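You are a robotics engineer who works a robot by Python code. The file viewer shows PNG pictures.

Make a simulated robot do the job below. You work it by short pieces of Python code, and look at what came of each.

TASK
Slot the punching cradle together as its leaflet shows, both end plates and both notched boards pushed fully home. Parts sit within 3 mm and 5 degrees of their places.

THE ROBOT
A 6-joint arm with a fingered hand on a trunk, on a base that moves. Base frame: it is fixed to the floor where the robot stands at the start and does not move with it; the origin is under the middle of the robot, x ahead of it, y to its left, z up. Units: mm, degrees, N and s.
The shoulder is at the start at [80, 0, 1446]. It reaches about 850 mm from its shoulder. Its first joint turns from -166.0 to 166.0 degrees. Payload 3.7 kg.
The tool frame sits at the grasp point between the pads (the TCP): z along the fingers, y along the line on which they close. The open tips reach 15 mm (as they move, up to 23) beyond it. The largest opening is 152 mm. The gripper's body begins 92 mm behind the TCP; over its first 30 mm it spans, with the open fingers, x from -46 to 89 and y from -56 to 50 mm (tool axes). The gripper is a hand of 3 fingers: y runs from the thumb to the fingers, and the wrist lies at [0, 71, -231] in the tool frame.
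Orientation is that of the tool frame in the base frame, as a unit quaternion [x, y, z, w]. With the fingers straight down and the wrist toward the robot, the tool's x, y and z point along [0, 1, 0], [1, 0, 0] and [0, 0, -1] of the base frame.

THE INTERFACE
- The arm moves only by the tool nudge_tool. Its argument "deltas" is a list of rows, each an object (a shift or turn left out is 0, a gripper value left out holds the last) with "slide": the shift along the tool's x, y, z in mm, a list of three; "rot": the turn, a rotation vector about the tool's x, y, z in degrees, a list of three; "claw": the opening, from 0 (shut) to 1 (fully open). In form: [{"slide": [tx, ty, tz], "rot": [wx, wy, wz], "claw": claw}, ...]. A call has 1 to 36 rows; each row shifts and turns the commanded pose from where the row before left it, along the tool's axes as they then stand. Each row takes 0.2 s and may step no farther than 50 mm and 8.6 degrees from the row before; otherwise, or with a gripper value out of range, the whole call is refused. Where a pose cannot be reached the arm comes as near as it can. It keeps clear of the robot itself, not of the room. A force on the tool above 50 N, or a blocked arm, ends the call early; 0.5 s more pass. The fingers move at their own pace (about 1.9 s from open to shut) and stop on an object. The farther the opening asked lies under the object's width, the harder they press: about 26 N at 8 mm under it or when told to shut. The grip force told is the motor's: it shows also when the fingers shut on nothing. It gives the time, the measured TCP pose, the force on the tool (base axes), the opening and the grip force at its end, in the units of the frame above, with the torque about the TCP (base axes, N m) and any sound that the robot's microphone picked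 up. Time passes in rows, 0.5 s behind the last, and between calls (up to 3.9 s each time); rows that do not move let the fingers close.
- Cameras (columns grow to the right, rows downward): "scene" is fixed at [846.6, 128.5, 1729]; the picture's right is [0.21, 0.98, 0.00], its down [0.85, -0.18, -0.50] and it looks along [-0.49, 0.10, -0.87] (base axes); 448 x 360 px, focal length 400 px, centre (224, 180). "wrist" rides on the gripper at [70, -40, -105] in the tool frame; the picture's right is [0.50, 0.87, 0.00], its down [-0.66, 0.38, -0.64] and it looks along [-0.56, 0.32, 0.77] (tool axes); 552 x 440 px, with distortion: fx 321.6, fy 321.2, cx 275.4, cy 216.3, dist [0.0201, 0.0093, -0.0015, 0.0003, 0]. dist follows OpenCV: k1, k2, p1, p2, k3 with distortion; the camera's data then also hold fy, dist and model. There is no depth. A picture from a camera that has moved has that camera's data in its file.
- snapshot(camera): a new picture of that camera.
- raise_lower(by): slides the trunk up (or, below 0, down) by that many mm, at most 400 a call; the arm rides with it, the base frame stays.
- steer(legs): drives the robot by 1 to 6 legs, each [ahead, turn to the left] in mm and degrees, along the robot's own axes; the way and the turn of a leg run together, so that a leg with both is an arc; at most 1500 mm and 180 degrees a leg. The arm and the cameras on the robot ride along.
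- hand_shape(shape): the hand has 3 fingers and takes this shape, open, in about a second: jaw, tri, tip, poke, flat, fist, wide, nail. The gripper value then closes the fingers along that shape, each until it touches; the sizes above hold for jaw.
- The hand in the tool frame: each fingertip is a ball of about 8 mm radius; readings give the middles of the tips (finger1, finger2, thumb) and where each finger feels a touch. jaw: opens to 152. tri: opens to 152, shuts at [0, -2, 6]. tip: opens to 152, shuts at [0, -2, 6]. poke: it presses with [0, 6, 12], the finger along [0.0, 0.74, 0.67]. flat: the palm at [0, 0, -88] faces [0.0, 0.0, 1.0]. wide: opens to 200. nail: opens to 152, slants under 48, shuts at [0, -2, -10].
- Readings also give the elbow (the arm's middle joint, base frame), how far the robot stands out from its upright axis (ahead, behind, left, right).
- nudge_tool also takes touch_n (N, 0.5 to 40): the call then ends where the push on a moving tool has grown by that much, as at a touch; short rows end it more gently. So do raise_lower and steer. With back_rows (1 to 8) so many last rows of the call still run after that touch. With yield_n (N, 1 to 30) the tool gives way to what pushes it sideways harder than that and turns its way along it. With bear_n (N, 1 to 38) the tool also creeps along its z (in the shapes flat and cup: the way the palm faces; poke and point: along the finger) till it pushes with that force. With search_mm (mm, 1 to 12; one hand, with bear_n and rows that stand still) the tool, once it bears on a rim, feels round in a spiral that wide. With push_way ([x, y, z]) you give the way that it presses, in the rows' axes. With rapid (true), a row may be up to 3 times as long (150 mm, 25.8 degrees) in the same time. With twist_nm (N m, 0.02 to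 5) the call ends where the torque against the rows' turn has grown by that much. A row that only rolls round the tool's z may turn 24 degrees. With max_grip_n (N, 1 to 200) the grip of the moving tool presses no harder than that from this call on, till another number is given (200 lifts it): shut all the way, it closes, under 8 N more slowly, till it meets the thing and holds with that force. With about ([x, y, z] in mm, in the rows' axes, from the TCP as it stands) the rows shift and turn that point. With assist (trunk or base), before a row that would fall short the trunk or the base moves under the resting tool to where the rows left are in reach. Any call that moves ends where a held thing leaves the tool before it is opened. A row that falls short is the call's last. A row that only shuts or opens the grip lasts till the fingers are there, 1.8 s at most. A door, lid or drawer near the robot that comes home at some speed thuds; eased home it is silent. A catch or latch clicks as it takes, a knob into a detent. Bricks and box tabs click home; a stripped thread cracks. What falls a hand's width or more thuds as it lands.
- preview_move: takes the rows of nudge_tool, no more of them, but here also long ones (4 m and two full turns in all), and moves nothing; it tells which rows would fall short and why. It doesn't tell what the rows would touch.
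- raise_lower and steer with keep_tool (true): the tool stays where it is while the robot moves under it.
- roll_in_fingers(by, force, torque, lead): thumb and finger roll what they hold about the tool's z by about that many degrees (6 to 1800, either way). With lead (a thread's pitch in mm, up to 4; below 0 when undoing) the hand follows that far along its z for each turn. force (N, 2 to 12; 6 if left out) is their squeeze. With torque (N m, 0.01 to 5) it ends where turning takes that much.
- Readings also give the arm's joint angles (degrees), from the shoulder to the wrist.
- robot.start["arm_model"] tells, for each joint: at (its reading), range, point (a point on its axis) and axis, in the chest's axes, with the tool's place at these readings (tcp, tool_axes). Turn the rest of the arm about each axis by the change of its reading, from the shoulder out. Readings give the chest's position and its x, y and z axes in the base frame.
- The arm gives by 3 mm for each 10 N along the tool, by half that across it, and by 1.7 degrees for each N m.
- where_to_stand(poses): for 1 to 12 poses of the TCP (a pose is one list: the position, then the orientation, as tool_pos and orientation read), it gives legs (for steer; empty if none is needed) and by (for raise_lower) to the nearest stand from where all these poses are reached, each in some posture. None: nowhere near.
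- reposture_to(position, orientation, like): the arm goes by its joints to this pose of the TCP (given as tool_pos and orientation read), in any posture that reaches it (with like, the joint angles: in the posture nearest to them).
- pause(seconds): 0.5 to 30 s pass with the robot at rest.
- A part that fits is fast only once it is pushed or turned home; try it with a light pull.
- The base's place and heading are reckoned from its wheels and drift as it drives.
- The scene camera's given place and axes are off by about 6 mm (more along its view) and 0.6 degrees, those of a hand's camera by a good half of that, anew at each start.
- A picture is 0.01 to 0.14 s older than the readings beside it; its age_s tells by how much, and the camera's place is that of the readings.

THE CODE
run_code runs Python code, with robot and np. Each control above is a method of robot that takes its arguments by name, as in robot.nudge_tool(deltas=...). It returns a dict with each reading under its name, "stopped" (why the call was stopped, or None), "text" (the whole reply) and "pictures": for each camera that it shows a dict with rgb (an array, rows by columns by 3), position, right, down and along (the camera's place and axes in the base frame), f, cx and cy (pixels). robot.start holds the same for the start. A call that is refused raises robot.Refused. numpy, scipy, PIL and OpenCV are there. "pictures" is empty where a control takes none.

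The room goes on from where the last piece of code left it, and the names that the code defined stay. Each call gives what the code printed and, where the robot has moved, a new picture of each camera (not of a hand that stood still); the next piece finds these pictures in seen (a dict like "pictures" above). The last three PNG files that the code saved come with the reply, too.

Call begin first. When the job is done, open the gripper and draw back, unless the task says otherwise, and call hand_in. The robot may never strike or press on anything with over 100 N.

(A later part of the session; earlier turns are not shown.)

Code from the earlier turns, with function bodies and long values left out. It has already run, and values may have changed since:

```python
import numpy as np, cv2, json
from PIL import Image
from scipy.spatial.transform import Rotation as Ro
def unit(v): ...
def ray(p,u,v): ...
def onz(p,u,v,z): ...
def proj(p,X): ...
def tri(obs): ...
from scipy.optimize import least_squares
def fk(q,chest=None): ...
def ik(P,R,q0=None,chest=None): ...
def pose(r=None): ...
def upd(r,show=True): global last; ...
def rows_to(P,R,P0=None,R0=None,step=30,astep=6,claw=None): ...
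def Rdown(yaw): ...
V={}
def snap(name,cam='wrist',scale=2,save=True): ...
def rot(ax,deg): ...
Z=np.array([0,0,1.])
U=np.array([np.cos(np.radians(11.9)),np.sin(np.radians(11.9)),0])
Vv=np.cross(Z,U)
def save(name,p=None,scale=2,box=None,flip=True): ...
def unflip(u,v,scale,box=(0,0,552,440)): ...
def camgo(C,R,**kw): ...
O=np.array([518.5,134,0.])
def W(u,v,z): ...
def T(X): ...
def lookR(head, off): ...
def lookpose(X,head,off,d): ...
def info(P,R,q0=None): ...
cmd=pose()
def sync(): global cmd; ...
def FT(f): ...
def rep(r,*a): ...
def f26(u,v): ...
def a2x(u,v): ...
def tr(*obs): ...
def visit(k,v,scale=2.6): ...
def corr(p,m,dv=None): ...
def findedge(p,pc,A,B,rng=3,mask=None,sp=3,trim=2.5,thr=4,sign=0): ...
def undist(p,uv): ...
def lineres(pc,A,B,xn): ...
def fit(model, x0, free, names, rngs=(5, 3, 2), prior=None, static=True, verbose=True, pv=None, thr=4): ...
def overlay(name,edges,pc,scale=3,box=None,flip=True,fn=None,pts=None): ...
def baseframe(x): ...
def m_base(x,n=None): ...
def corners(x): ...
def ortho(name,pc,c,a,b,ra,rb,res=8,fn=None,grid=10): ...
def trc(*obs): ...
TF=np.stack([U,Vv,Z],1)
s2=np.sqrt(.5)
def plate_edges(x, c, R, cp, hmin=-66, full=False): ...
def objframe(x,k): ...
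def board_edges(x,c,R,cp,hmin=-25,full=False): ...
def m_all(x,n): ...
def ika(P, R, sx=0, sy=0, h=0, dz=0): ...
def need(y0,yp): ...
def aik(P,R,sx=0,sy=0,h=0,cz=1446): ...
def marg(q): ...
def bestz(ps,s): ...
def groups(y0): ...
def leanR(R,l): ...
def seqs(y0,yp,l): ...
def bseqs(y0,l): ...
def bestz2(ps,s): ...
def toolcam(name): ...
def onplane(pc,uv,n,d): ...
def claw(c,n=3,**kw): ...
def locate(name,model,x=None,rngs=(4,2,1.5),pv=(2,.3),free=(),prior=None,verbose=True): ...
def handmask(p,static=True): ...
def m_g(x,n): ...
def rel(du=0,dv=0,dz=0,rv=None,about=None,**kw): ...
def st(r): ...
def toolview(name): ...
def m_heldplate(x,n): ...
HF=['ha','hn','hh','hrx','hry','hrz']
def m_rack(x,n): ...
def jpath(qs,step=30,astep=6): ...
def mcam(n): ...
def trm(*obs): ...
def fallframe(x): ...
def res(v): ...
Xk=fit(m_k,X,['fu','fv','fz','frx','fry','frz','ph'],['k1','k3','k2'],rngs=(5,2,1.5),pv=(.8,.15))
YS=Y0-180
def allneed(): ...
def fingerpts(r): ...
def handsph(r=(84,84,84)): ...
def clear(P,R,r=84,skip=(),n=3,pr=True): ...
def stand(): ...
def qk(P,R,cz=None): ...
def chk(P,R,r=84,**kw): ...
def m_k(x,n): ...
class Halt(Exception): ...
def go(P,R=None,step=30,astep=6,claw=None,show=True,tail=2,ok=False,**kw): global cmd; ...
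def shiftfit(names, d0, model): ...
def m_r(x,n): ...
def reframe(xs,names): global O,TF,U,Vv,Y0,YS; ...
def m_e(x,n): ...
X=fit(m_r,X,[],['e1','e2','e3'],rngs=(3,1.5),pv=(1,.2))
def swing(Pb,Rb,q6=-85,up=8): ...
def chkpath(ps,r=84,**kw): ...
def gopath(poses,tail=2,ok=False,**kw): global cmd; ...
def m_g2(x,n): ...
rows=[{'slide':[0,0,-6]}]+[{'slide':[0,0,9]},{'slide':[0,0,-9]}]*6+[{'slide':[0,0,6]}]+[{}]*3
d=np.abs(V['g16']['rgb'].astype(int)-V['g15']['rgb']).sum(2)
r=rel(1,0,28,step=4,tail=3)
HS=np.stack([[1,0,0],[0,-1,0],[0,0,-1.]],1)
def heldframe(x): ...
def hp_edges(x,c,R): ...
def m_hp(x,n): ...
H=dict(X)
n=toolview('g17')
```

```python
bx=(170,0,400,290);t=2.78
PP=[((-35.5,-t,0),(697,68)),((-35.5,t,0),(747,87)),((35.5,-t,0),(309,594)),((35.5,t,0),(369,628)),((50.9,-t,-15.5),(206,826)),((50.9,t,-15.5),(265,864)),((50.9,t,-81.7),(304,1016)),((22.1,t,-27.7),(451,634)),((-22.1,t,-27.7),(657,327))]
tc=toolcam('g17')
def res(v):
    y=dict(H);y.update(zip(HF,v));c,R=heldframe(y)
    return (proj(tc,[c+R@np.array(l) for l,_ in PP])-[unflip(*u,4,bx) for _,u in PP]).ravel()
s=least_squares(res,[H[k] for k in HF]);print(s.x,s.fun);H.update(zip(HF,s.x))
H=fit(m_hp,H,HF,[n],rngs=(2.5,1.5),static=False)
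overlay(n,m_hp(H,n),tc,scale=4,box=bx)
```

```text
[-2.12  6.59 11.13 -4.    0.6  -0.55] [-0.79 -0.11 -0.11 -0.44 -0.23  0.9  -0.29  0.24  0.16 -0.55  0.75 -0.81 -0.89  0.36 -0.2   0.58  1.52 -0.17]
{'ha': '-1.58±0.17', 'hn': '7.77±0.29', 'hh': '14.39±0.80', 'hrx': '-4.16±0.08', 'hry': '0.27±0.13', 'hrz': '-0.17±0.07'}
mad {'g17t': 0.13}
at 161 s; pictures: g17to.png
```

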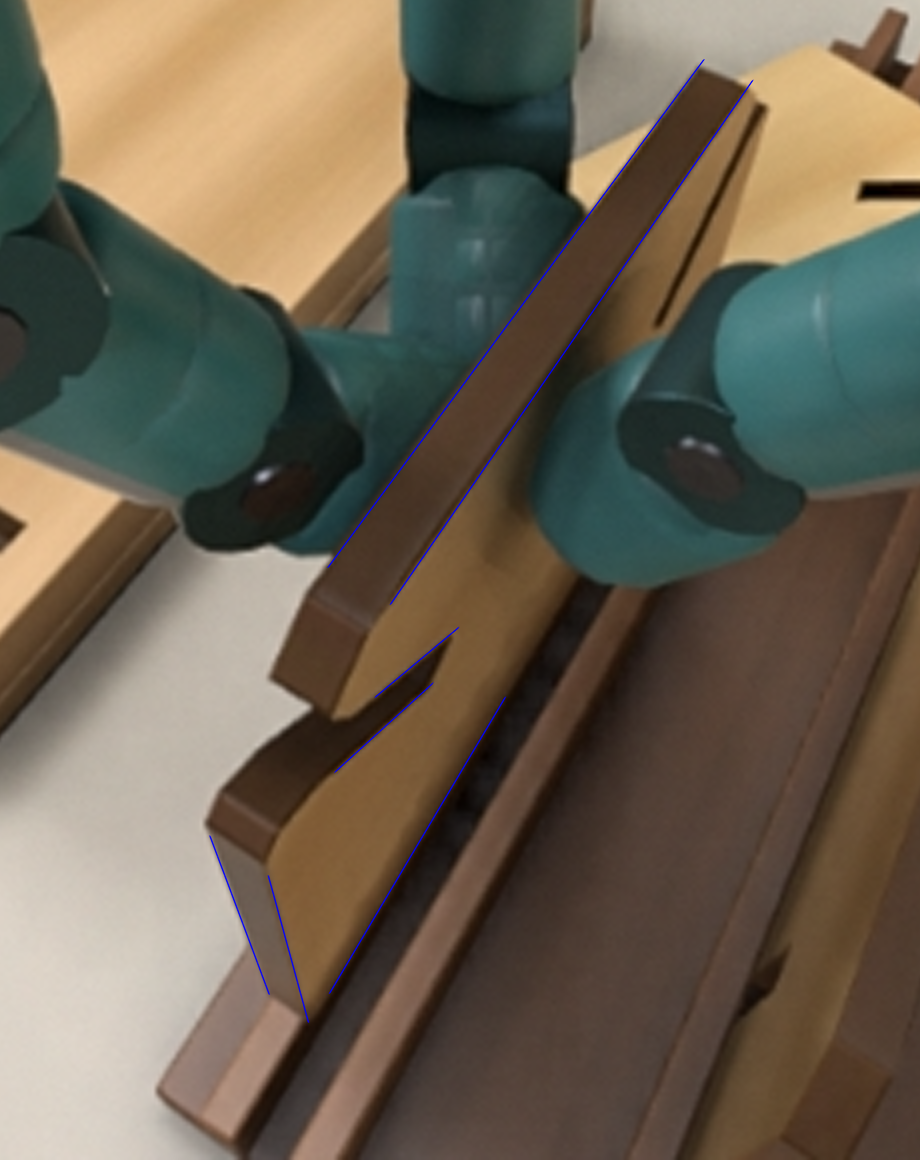

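```python
class frame0:
    def __enter__(s):
        global O,U,Vv,TF
        s.k=(O,U,Vv,TF);O=np.array([518.5,134,0.]);U=np.array([np.cos(np.radians(11.9)),np.sin(np.radians(11.9)),0]);Vv=np.cross(Z,U);TF=np.stack([U,Vv,Z],1)
    def __exit__(s,*a):
        global O,U,Vv,TF
        O,U,Vv,TF=s.k
def outline(x):
    # right half, from the top middle down
    ap=x['pa'];k=x['pk']/2;d0=x['pd'];w=x['pw']/2;ph=x['ph']
    ax=np.array([s2,s2]);nr=np.array([-s2,s2]);o=np.array([0,-ap]);g=lambda d,e:o+ax*d+nr*e
    dm=x['dm'];top=(dm/s2-ap)  # a+h = dm/s2-ap on the corner cut
    return [np.array([top,0]),g(dm,k+x['fl']),g(dm-x['fd'],k),g(d0,k),g(d0,-k),g(dm-x['fd'],-k),g(dm,-k-x['fl']),np.array([w,top-w]),np.array([w,-ph+x['ch']]),np.array([w-x['ch'],-ph])]
X.update(dm=63.5,fl=1.8,fd=5.5,ch=2.5)
def m_out(x,n):
    c,R=fallframe(x);E=[];t=x['pt']/2
    for s in (-1,1):
        o=outline(x);P=[c+R@np.array([s*a,-t,h]) for a,h in o]
        E+=[(P[i],P[i+1],i) for i in range(len(P)-1)]
    o=outline(x)
    for i in (0,-1): E.append((c+R@np.array([-o[i][0],-t,o[i][1]]),c+R@np.array([o[i][0],-t,o[i][1]]),'tb'))
    return E
with frame0():
    xk={**X,**{k:v for k,v in Xk.items() if k[0]=='f' or k[:2] in('k1','k2','k3')}}
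    xk=fit(lambda x,n:[e for e in m_out(x,n) if e[2] in(2,3,4,7,'tb')],xk,['fu','fv','fz','frx','fry','frz'],['k1','k3'],rngs=(1.5,),pv=(1,.2))
    c,R=fallframe(xk);pc=fit.cam(xk,'k1')
    im=ortho('k1',pc,c-R[:,1]*2.78,R[:,0],R[:,2],(-60,60),(-92,8),res=11,grid=5)
    for s in (-1,1):
        for a,h in outline(X): cv2.circle(im,(int((s*a+60)*11),int((8-h)*11)),3,(255,0,0),-1)
    Image.fromarray(im).save('o1.png')
print(np.array(outline(X)))
```

```text
{'fu': '-21.51±1.08', 'fv': '167.44±0.91', 'fz': '855.36±0.84', 'frx': '1.57±0.27', 'fry': '-0.41±0.25', 'frz': '0.65±0.20'}
mad {'k1': 0.05, 'k3': 0.07}
[[ 35.66   0.  ]
 [ 41.43  -5.76]
 [ 38.81 -10.93]
 [ 22.06 -27.68]
 [ 26.47 -32.08]
 [ 43.21 -15.33]
 [ 48.38 -12.71]
 [ 50.87 -15.21]
 [ 50.87 -82.2 ]
 [ 48.37 -84.7 ]]
at 161 s; pictures: o1.png
```

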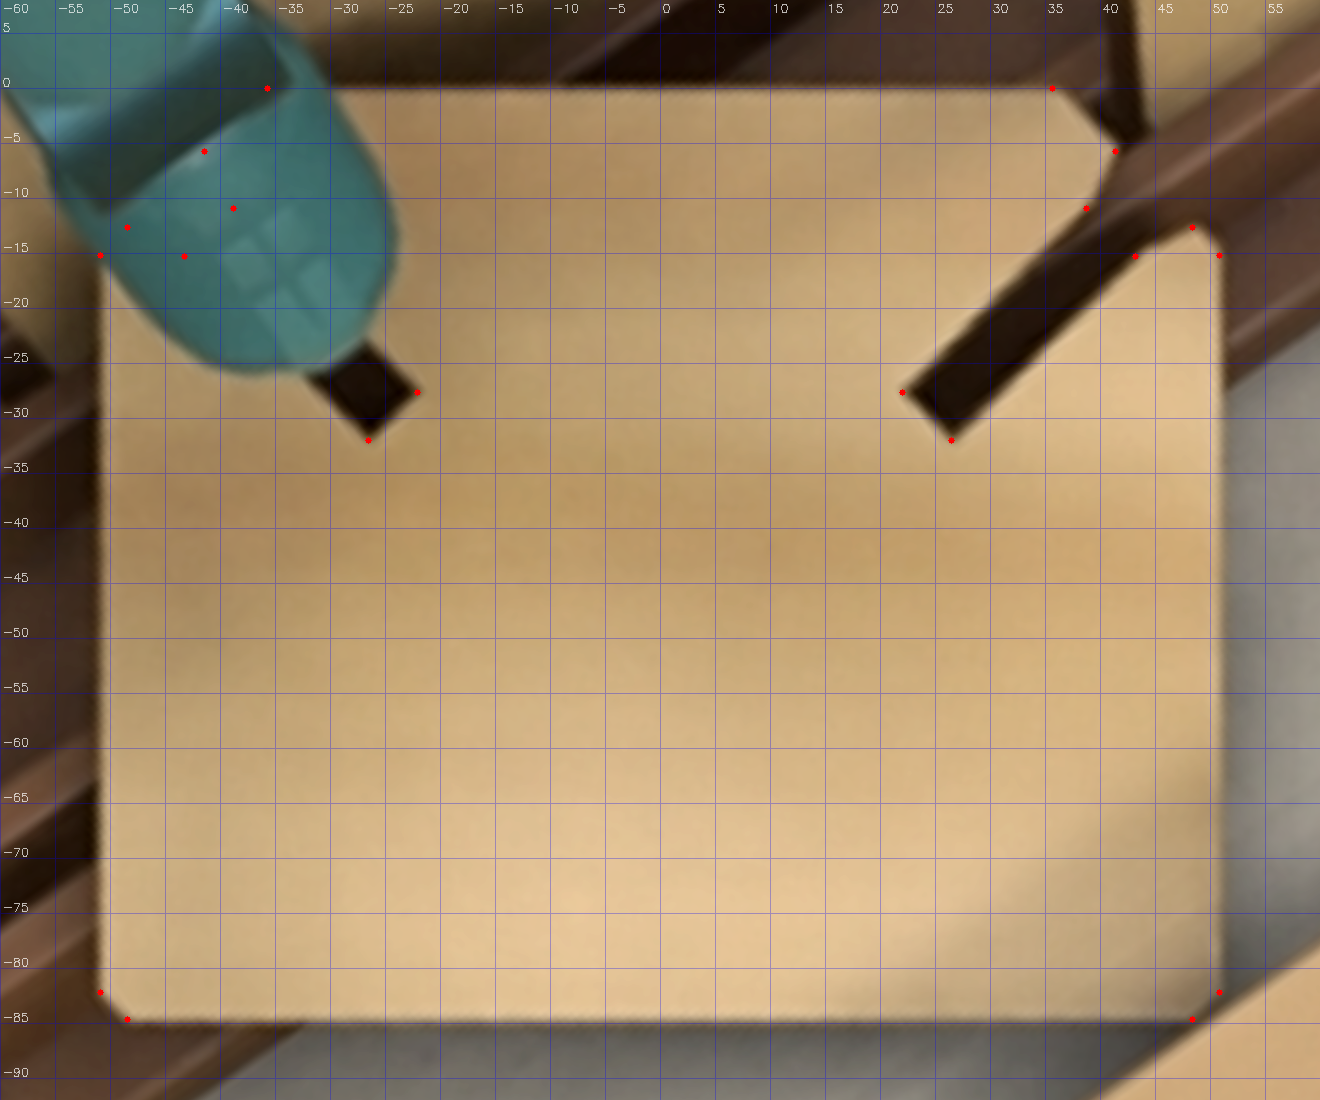

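```python
def hp_edges(x,c,R):
    t=x['pt']/2;o=outline(x);f=lambda i,n=t,s=1:c+R@np.array([s*o[i][0],n,o[i][1]])
    b=c+R@np.array([5,t,-x['ph']])
    return [(f(0,t,-1),f(0),'top'),(f(0,-t,-1),f(0,-t),'topback'),(f(0,t,-1),f(0,-t,-1),'farend'),(f(0),f(1),'cut'),(f(0,-t),f(1,-t),'cutb'),(f(1),f(1,-t),'x1'),
      (f(2),f(3),'sup'),(f(4),f(5),'slo'),(f(5),f(6),'fl'),(f(5,-t),f(6,-t),'flb'),(f(7),f(7,-t),'x7'),(f(7),f(8),'side'),(f(7,-t),f(8,-t),'sideback'),(f(8),f(8,-t),'x8'),(f(9),b,'bottom')]
H.update({k:X[k] for k in ('dm','fl','fd','ch')});H.update(zip(HF,s.x)) if hasattr(s,'x') else H.update(ha=-2.12,hn=6.59,hh=11.13,hrx=-4,hry=.6,hrz=-.55)
H=fit(m_hp,H,HF,[n],rngs=(2,1.5),static=False)
print({fit.obs[k][2]:round(float(np.median(v)),2) for k,v in fit.res.items()})
overlay(n,m_hp(H,n),tc,scale=4,box=bx)
def turnpath(Pa,Pb,ya,yb,q6lim=-106,dy=6):
    sx,sy,h=stand();out=[];n=int(np.ceil(abs(yb-ya)/dy));taus=[];Ps=[];Rs=[];axs=[]
    for i in range(n+1):
        P=Pa+(Pb-Pa)*i/n;R=Rdown(ya+(yb-ya)*i/n)
        d=P-np.array([sx+80*np.cos(np.radians(h)),sy+80*np.sin(np.radians(h)),0]);d[2]=0;ax=np.cross(unit(d),Z)
        for tau in range(0,80,1):
            q=qk(P,rot(ax,tau)@R)
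            if q is not None and q[5]>q6lim and q[3]>35: break
        taus.append(tau);Ps.append(P);Rs.append(R);axs.append(ax)
    return [(P,rot(ax,t)@R) for P,R,ax,t in zip(Ps,Rs,axs,taus)],taus
ps,taus=turnpath(W(70,20,950),W(81,7,950),YS,YS+270);print(taus)
for p in ps[::4]: chk(*p,10,n=1)
```

```text
{'ha': '-2.13±0.06', 'hn': '6.75±0.07', 'hh': '11.68±0.18', 'hrx': '-3.83±0.04', 'hry': '0.04±0.06', 'hrz': '-0.14±0.05'}
mad {'g17t': 0.25}
{'top': -0.49, 'topback': 0.19, 'farend': -0.25, 'cut': 0.01, 'cutb': 1.07, 'x1': 0.14, 'sup': 0.23, 'slo': -0.22, 'fl': -0.09, 'flb': 0.77, 'x7': 0.17, 'side': -0.45, 'sideback': 0.17, 'x8': 0.12, 'bottom': -0.09}
[0, 0, 0, 10, 17, 24, 30, 35, 40, 44, 47, 50, 53, 55, 57, 58, 59, 60, 60, 61, 61, 60, 60, 59, 57, 56, 54, 51, 49, 45, 41, 37, 32, 26, 20, 13, 4, 0, 0, 0, 0, 0, 0, 0, 0, 0]
q [  17.   41.    0.   78.   38. -101.  123.] m 14 clear [(93.0, 'base', 'f1')]
q [  18.   34.    0.   89.   44. -106.   96.] m 9 clear [(90.7, 'base', 'f2')]
q [  19.   24.    0.  102.   41. -105.   64.] m 10 clear [(90.5, 'base', 'f2')]
q [  17.   19.    0.  107.   30. -105.   37.] m 10 clear [(85.3, 'base', 'th')]
q [  14.   17.    0.  109.   14. -106.   15.] m 9 clear [(77.9, 'base', 'th')]
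q [   9.   16.    0.  110.   -3. -105.   -4.] m 10 clear [(75.7, 'base', 'th')]
q [   5.   17.    0.  108.  -21. -106.  -23.] m 9 clear [(80.3, 'base', 'th')]
q [   2.   20.    0.  105.  -35. -105.  -46.] m 10 clear [(89.4, 'base', 'th')]
q [   1.   28.    0.   97.  -44. -106.  -76.] m 9 clear [(90.0, 'base', 'f1')]
q [   3.   42.    0.   76.  -42. -106. -108.] m 9 clear [(92.4, 'base', 'f1')]
q [   4.   40.    0.   80.  -35.  -97. -130.] m 18 clear [(93.0, 'base', 'f1')]
q [   7.   37.    0.   87.  -22.  -89. -152.] m 20 clear [(93.0, 'base', 'f1')]
at 161 s; pictures: g17to.png
```

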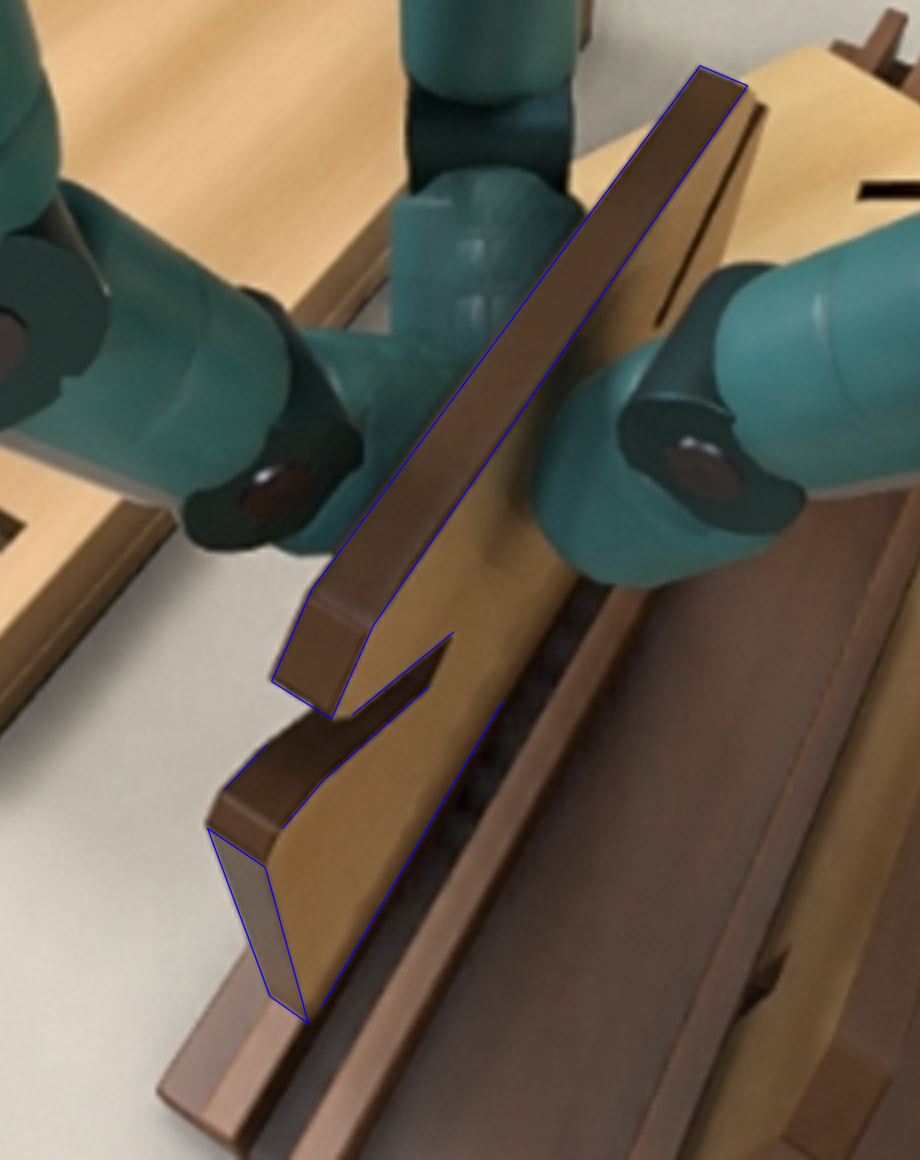

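```python
r=go(W(72,144,950),step=5);st(r)
r=go(W(70,20,950),step=8);st(r)
def gopath(poses,tail=2,astep=4,step=12,chunk=6,**kw):
    global cmd
    for i in range(0,len(poses),chunk):
        rows=[];c=cmd
        for P,R in poses[i:i+chunk]:
            rows+=rows_to(P,R,c[0],c[1],step=step,astep=astep);c=(P,R)
        rows+=[{}]*tail;cmd=c
        for j in range(0,len(rows),36):
            r=upd(robot.nudge_tool(deltas=rows[j:j+36],**kw),False)
            if r['stopped']: break
        e=np.linalg.norm(c[0]-pose()[0])
        print(T(r['tool_pos']).round(),'J',np.round(r['joint angles']),'op',r['opening'],'g',r['grip_force'],'e %.1f'%e,r.get('touch'))
        if r['stopped'] or e>12: print(r['text']);sync();raise Halt()
    return r
gopath(ps[1:19])
snap('g18',save=False);save('g18',scale=3,box=bx)
```

```text
uvz [ 71.58 144.28 951.5 ] F [ 0.6   0.07 -0.37] T [ 0.01 -0.02 -0.02] op 5.7 g 8.8 err [ 0.42 -0.28 -1.5 ] [-0.24 -0.09 -0.1 ]  {'touch': [[4.3, -0.3, 5.2], [-3.0, -0.9, 5.9], [-0.2, -7.3, 5.7]]}
   tips [[5.7, 4.2, 4.6], [-5.0, 3.8, 5.6], [0.2, -13.7, 7.7]] [[4.3, -0.3, 5.2], [-3.0, -0.9, 5.9], [-0.2, -7.3, 5.7]]
uvz [ 69.74  18.2  951.  ] F [-0.1   0.39 -0.01] T [ 0.01  0.01 -0.01] op 5.2 g 9.3 err [ 0.26  1.8  -1.  ] [-0.24 -0.09 -0.1 ]  {'touch': [[2.9, 0.6, 4.4], [-2.7, 0.9, 5.7], [0.3, -8.4, 5.7]]}
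   tips [[5.7, 4.2, 4.6], [-5.0, 3.8, 5.6], [0.2, -13.7, 7.7]] [[2.9, 0.6, 4.4], [-2.7, 0.9, 5.7], [0.3, -8.4, 5.7]]
[ 70.  17. 950.] J [  19.   28.    0.   97.   44. -106.   80.] op 5.2 g 9.3 e 1.9 [[2.7, -0.1, 4.4], [-2.3, 0.7, 6.2], [-0.2, -8.1, 6.6]]
[ 72.  17. 950.] J [  18.   19.    0.  107.   30. -106.   37.] op 5.2 g 8.3 e 1.0 [[3.0, -0.1, 4.6], [-2.8, 0.2, 4.7], [-0.1, -7.9, 6.0]]
[ 74.  13. 952.] J [  12.   16.    0.  110.    6. -106.    6.] op 5.2 g 9.4 e 2.0 [[2.2, 0.0, 5.2], [-2.7, 0.1, 5.0], [-0.3, -8.1, 6.5]]
at 175 s; pictures: scene, wrist, g18.png
```

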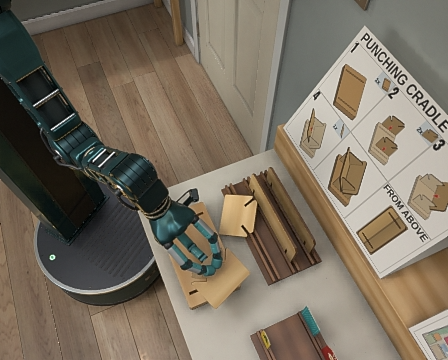

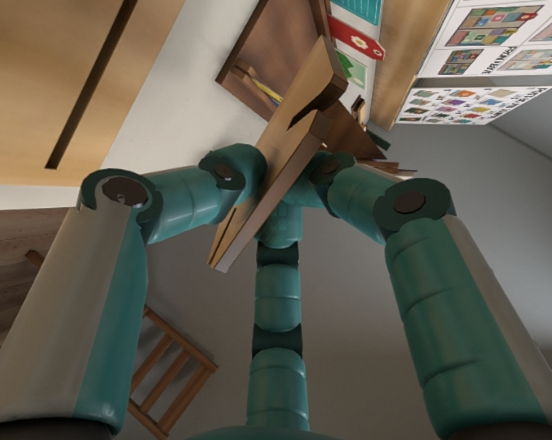

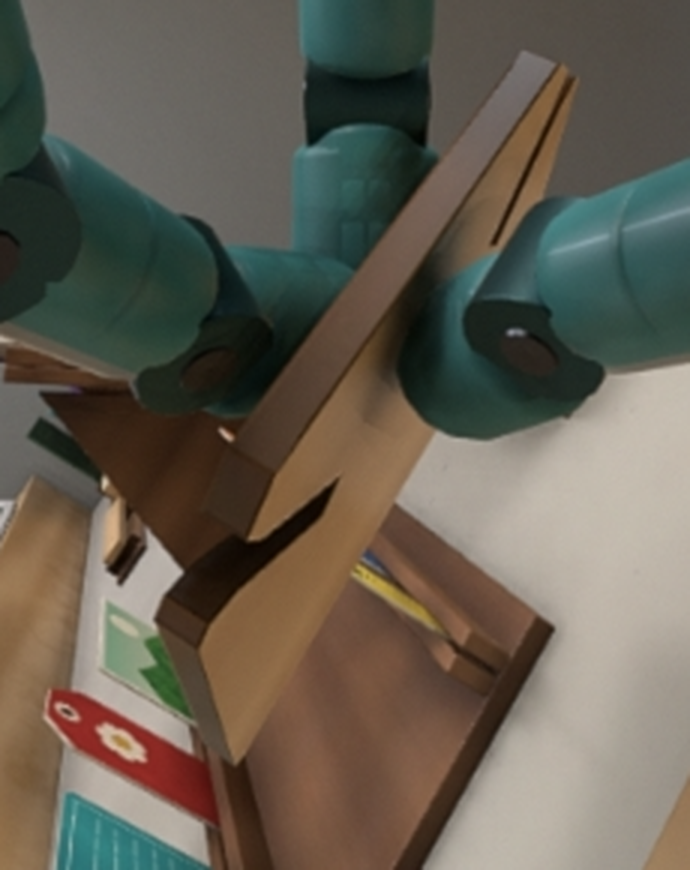

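```python
gopath(ps[19:],chunk=7)
snap('g19',save=False);n=toolview('g19')
H=fit(m_hp,H,HF+['pt'],[n],rngs=(4,2,1.5),static=False)
overlay(n,m_hp(H,n),tc,scale=4,box=bx)
```

```text
[ 75.  10. 951.] J [   4.   18.    0.  108.  -24. -105.  -29.] op 5.2 g 9.3 e 3.0 [[3.2, -0.1, 5.2], [-2.3, 0.1, 5.5], [-0.2, -8.9, 5.7]]
[ 77.   9. 951.] J [   2.   27.    0.   98.  -44. -106.  -77.] op 5.2 g 8.7 e 2.7 [[2.8, -0.5, 4.9], [-3.4, 0.4, 5.1], [0.2, -8.1, 6.5]]
[ 77.   6. 952.] J [   4.   41.    0.   78.  -37.  -99. -125.] op 5.3 g 8.8 e 4.2 [[2.8, 0.7, 5.0], [-3.0, 0.5, 6.1], [-0.3, -8.1, 6.2]]
[ 82.   6. 951.] J [   8.   36.    0.   89.  -18.  -88. -157.] op 5.6 g 8.8 e 1.5 [[3.2, 0.5, 4.6], [-3.0, 0.2, 4.3], [0.5, -8.4, 6.6]]
{'ha': '-1.94±0.06', 'hn': '6.93±0.07', 'hh': '12.31±0.18', 'hrx': '-2.97±0.04', 'hry': '-0.29±0.09', 'hrz': '-0.33±0.05', 'pt': '5.87±0.04'}
mad {'g19t': 0.25}
at 189 s; pictures: scene, wrist, g19to.png
```

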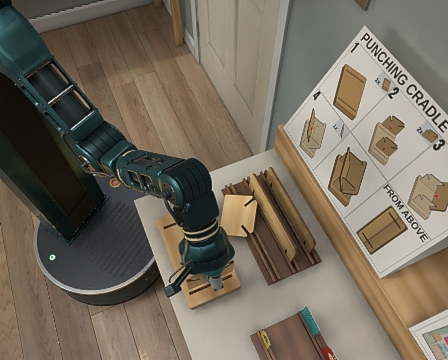

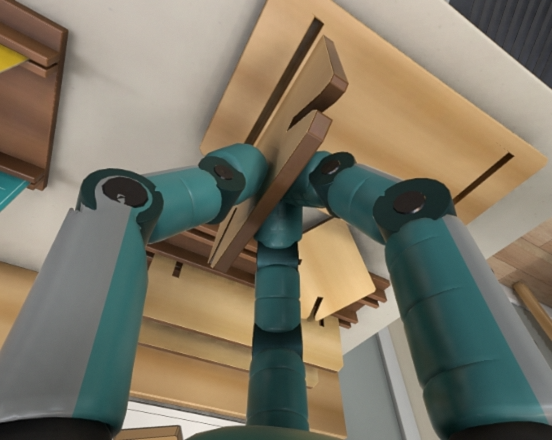

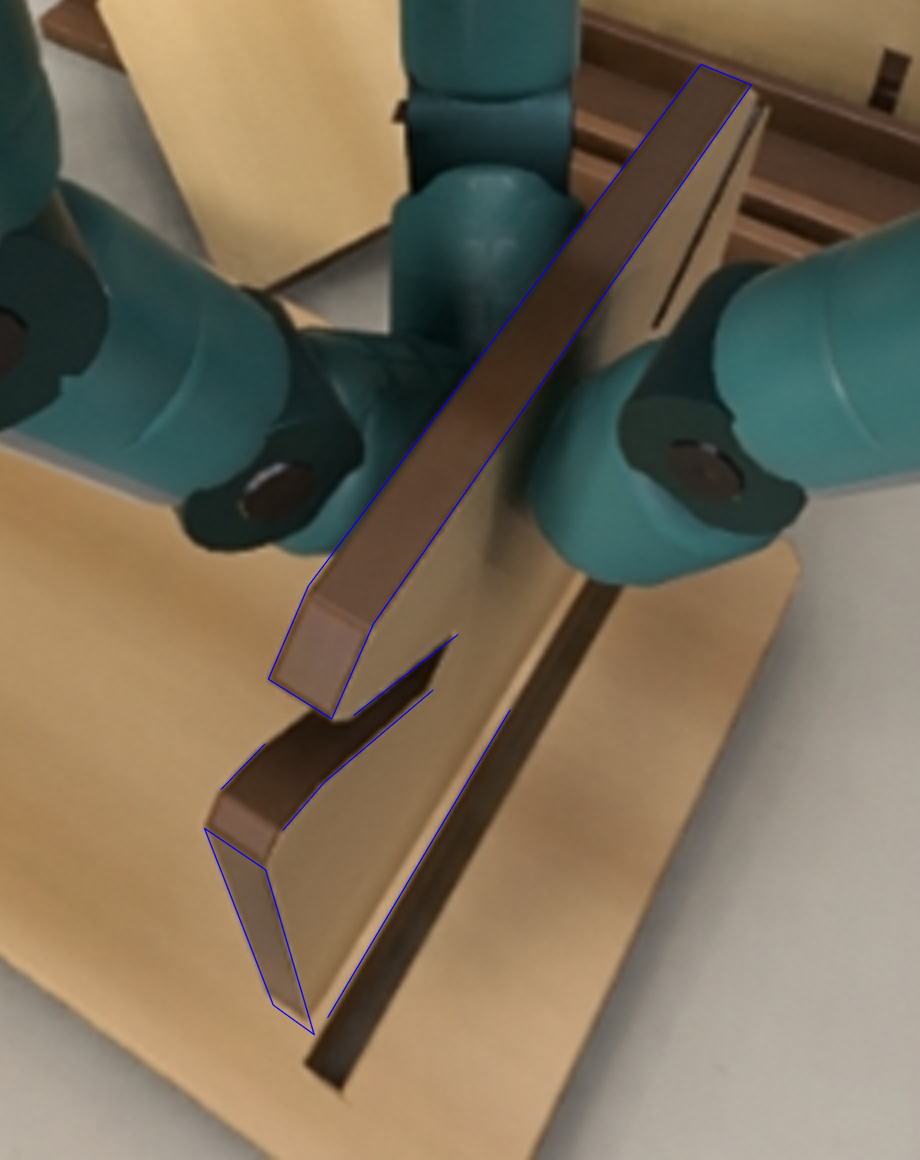

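```python
H.update(pt=5.5,ha=-2.13,hn=6.75,hh=11.68,hrx=-3.83,hry=.04,hrz=-.14)
H=fit(m_hp,H,HF,[n],rngs=(1.5,1.2),static=False)
_hm=handmask
def handmask(p,static=True):
    m=_hm(p,static)
    return m|p['occ'] if 'occ' in p else m
def occlude(name,ptsets,grow=5):
    m=np.zeros((440,552),np.uint8);tc=toolcam(name)
    for P in ptsets: cv2.fillConvexPoly(m,cv2.convexHull(np.clip(proj(tc,P),-2000,2000).round().astype(np.int32)),1)
    V[name]['occ']=cv2.dilate(m,np.ones((grow,grow),np.uint8))>0
def platepts(x,c,R): return np.array([c+R@np.array([s*a,n_,h]) for a,h in outline(x) for s in (-1,1) for n_ in (-2.8,2.8)])
def slotframe(s,nsign):
    c,R=baseframe(X);n_=R[:,0]*nsign;return c+R[:,0]*s*X['S']/2,np.stack([np.cross(n_,Z),n_,Z],1)
def m_world(x,n):
    cp=V[n]['position'];e=plate_edges(x,*fallframe(x),cp,hmin=-80,full=True) if FALLEN else []
    return m_base(x,n)+[a for a in e if a[2] in('bottom','side')]
FALLEN=True
def look_plate(name,s,nsign,refit=True,show=True):
    global H
    snap(name,save=False);n=toolview(name)
    if refit: H=fit(m_hp,H,HF,[n],rngs=(1.5,1.2),static=False,prior={k:(1 if len(k)==2 else .5) for k in HF})
    occlude(name,[platepts(H,*heldframe(H))])
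    x,pc,Pt,Rt=locate(name,m_world,rngs=(5,2.5,1.5),pv=(3,.4))
    ch,Rh=heldframe(H);c=Pt+Rt@ch;R=Rt@Rh;cs,Rs=slotframe(s,nsign)
    b=c-R[:,2]*X['ph'];e=Rs.T@(b-cs);ea=np.degrees(Ro.from_matrix(Rs.T@R).as_rotvec())
    print('bottom middle vs slot (along, across, up)',e,'angles',ea)
    if show: overlay(name,m_world(x,name)+[(Pt+Rt@a[0],Pt+Rt@a[1],'!') for a in m_hp(H,n)],pc,scale=4,box=(150,0,552,290))
    return b,R,cs,Rs
def align(b,R,cs,Rs,gap,**kw):
    Q=Rs@R.T;P,Rc=cmd
    return go(cs+Z*gap+Q@(P-b),Q@Rc,**kw)
b,R,cs,Rs=look_plate('g20',1,1,show=False)
align(b,R,cs,Rs,7,step=5,astep=1,tail=3,touch_n=2)
b,R,cs,Rs=look_plate('g21',1,1)
```

```text
{'ha': '-1.91±0.05', 'hn': '7.03±0.06', 'hh': '12.13±0.17', 'hrx': '-4.12±0.04', 'hry': '0.14±0.06', 'hrz': '-0.10±0.05'}
mad {'g19t': 0.16}
{'ha': '-1.91±0.05', 'hn': '7.02±0.06', 'hh': '12.12±0.16', 'hrx': '-4.11±0.04', 'hry': '0.15±0.06', 'hrz': '-0.10±0.05'}
mad {'g20t': 0.16}
{}
mad {'g20': 0.09}
true tool [ 79.75   4.46 952.83] read [ 81.82   6.29 951.  ] rot diff [ 0.14 -0.14 -0.02]
bottom middle vs slot (along, across, up) [-0.09 -0.56 37.95] angles [-3.92  0.04 -0.16]
uvz [ 73.49   3.23 921.6 ] F [ 0.27 -0.22 -0.6 ] T [-0.01  0.02 -0.01] op 5.6 g 8.9 err [ 3.31  3.74 -2.71] [-0.   -0.09 -0.22]  {'touch': [[2.5, 0.2, 5.3], [-3.6, -0.7, 5.9], [0.2, -8.3, 6.2]]}
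{'ha': '-1.85±0.05', 'hn': '7.22±0.05', 'hh': '12.67±0.13', 'hrx': '-4.10±0.04', 'hry': '-0.07±0.07', 'hrz': '-0.20±0.05'}
mad {'g21t': 0.17}
{}
mad {'g21': 0.1}
true tool [ 74.     4.2  921.29] read [ 73.49   3.23 921.6 ] rot diff [ 0.08  0.08 -0.15]
bottom middle vs slot (along, across, up) [ 0.36 -1.66  7.19] angles [-0.35 -0.02  0.02]
at 191 s; pictures: scene, wrist, g21o.png
```

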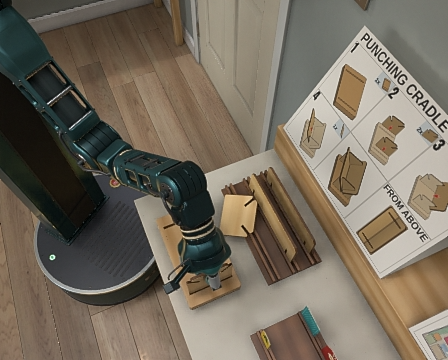

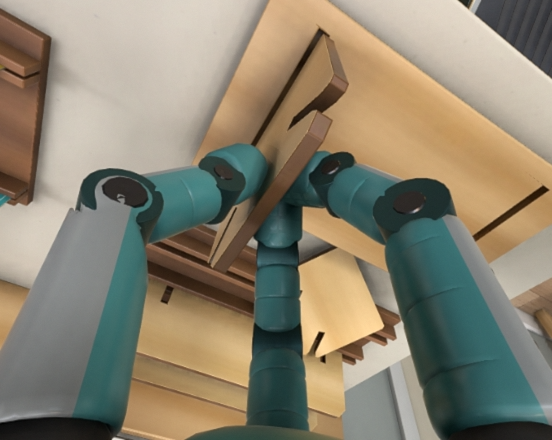

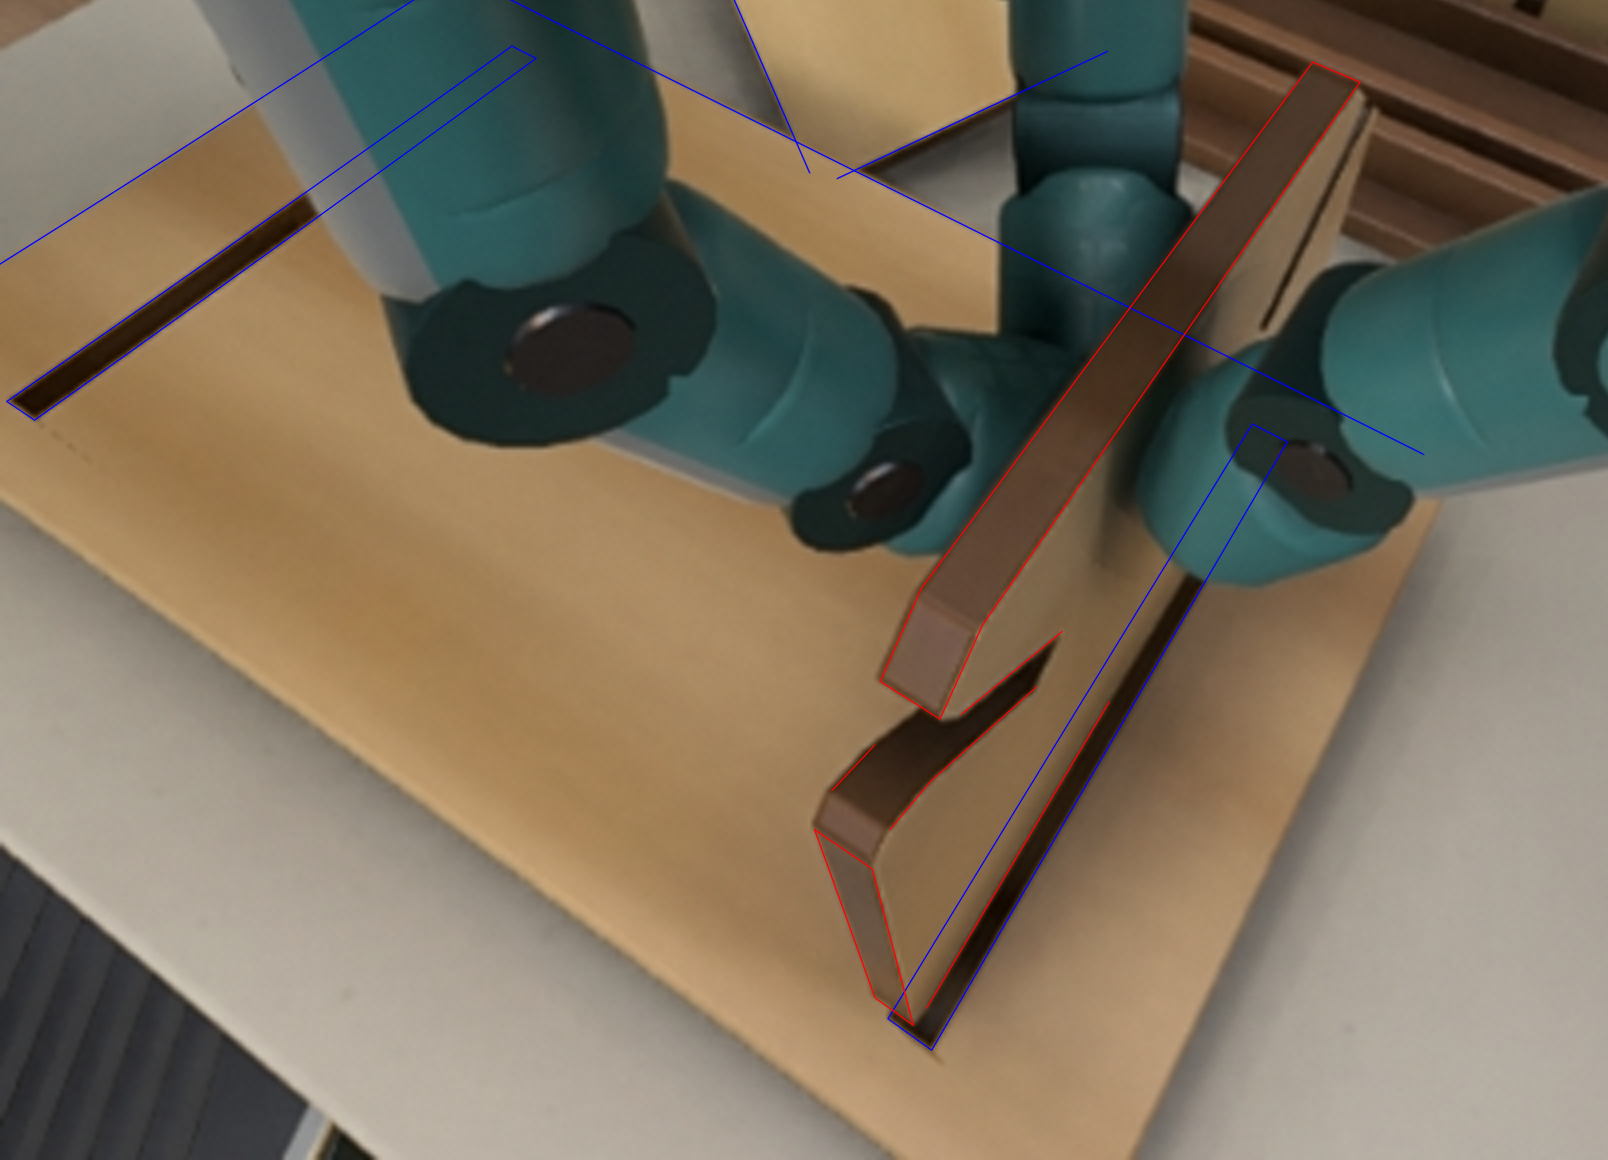

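```python
align(b,R,cs,Rs,2.5,step=2,astep=1,tail=3,touch_n=2)
b,R,cs,Rs=look_plate('g22',1,1)
```

```text
uvz [ 77.36   6.12 916.2 ] F [-0.05  0.07 -0.16] T [-0.   -0.01  0.01] op 5.6 g 9.5 err [ 0.67  1.18 -2.02] [ 0.24  0.02 -0.17]  {'touch': [[3.2, 0.7, 5.6], [-3.0, -0.2, 6.1], [-0.3, -7.5, 6.5]]}
{'ha': '-2.02±0.05', 'hn': '6.95±0.06', 'hh': '11.87±0.15', 'hrx': '-3.97±0.04', 'hry': '-0.16±0.07', 'hrz': '-0.21±0.06'}
mad {'g22t': 0.21}
{}
mad {'g22': 0.1}
true tool [ 76.55   5.41 916.3 ] read [ 77.36   6.12 916.2 ] rot diff [ 0.17  0.1  -0.14]
bottom middle vs slot (along, across, up) [-0.71  1.44  1.42] angles [ 0.22 -0.25 -0.05]
at 193 s; pictures: scene, wrist, g22o.png
```

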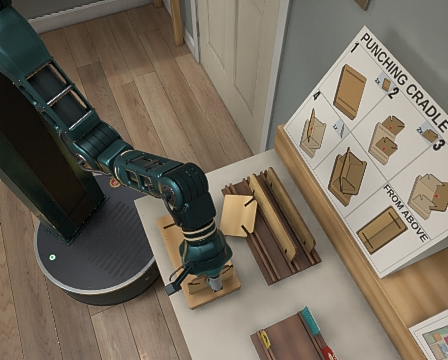

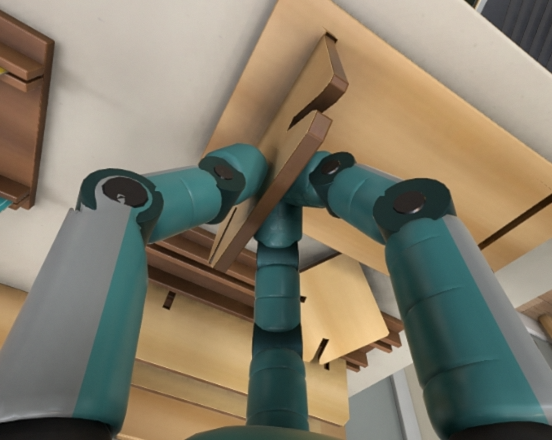

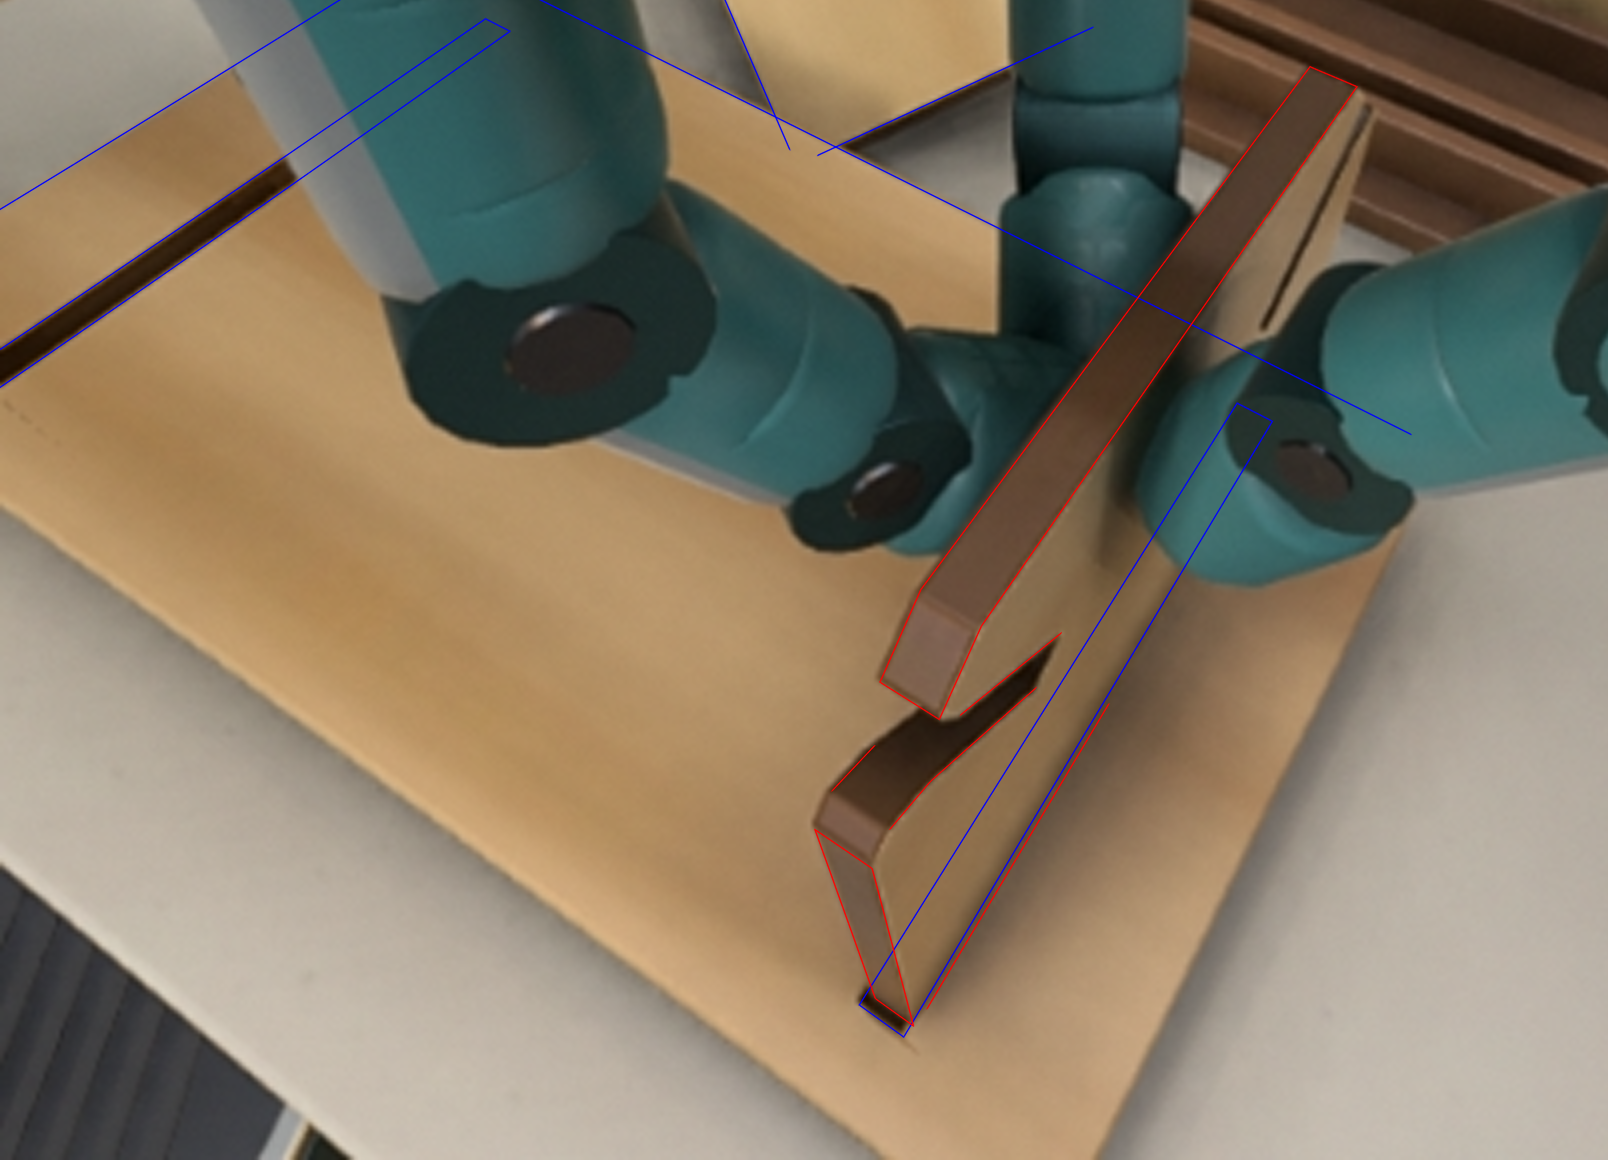

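```python
def nudge_slot(b,cs,Rs,gain=.6,dz=0,**kw):
    e=Rs.T@(b-cs);d=-gain*(Rs[:,0]*e[0]+Rs[:,1]*e[1])+Z*dz
    return go(cmd[0]+d,step=1,tail=3,**kw)
for i in range(3):
    nudge_slot(b,cs,Rs,.6,-.3)
    b,R,cs,Rs=look_plate('g23',1,1,refit=False,show=True)
    e=Rs.T@(b-cs)
    if abs(e[1])<.4 and abs(e[0])<1: break
```

```text
uvz [ 76.51   6.01 915.1 ] F [ 0.07 -0.34 -0.51] T [-0.03 -0.03  0.  ] op 5.6 g 9.2 err [ 0.66  0.87 -1.22] [ 0.24  0.02 -0.17]  {'touch': [[3.2, 0.3, 5.4], [-2.7, -0.6, 5.6], [0.3, -8.6, 4.7]]}
{}
mad {'g23': 0.1}
true tool [ 75.11   5.2  915.29] read [ 76.51   6.01 915.1 ] rot diff [ 0.14  0.2  -0.12]
bottom middle vs slot (along, across, up) [-0.47 -0.13  0.41] angles [ 0.12 -0.28 -0.03]
at 194 s; pictures: scene, wrist, g23o.png
```

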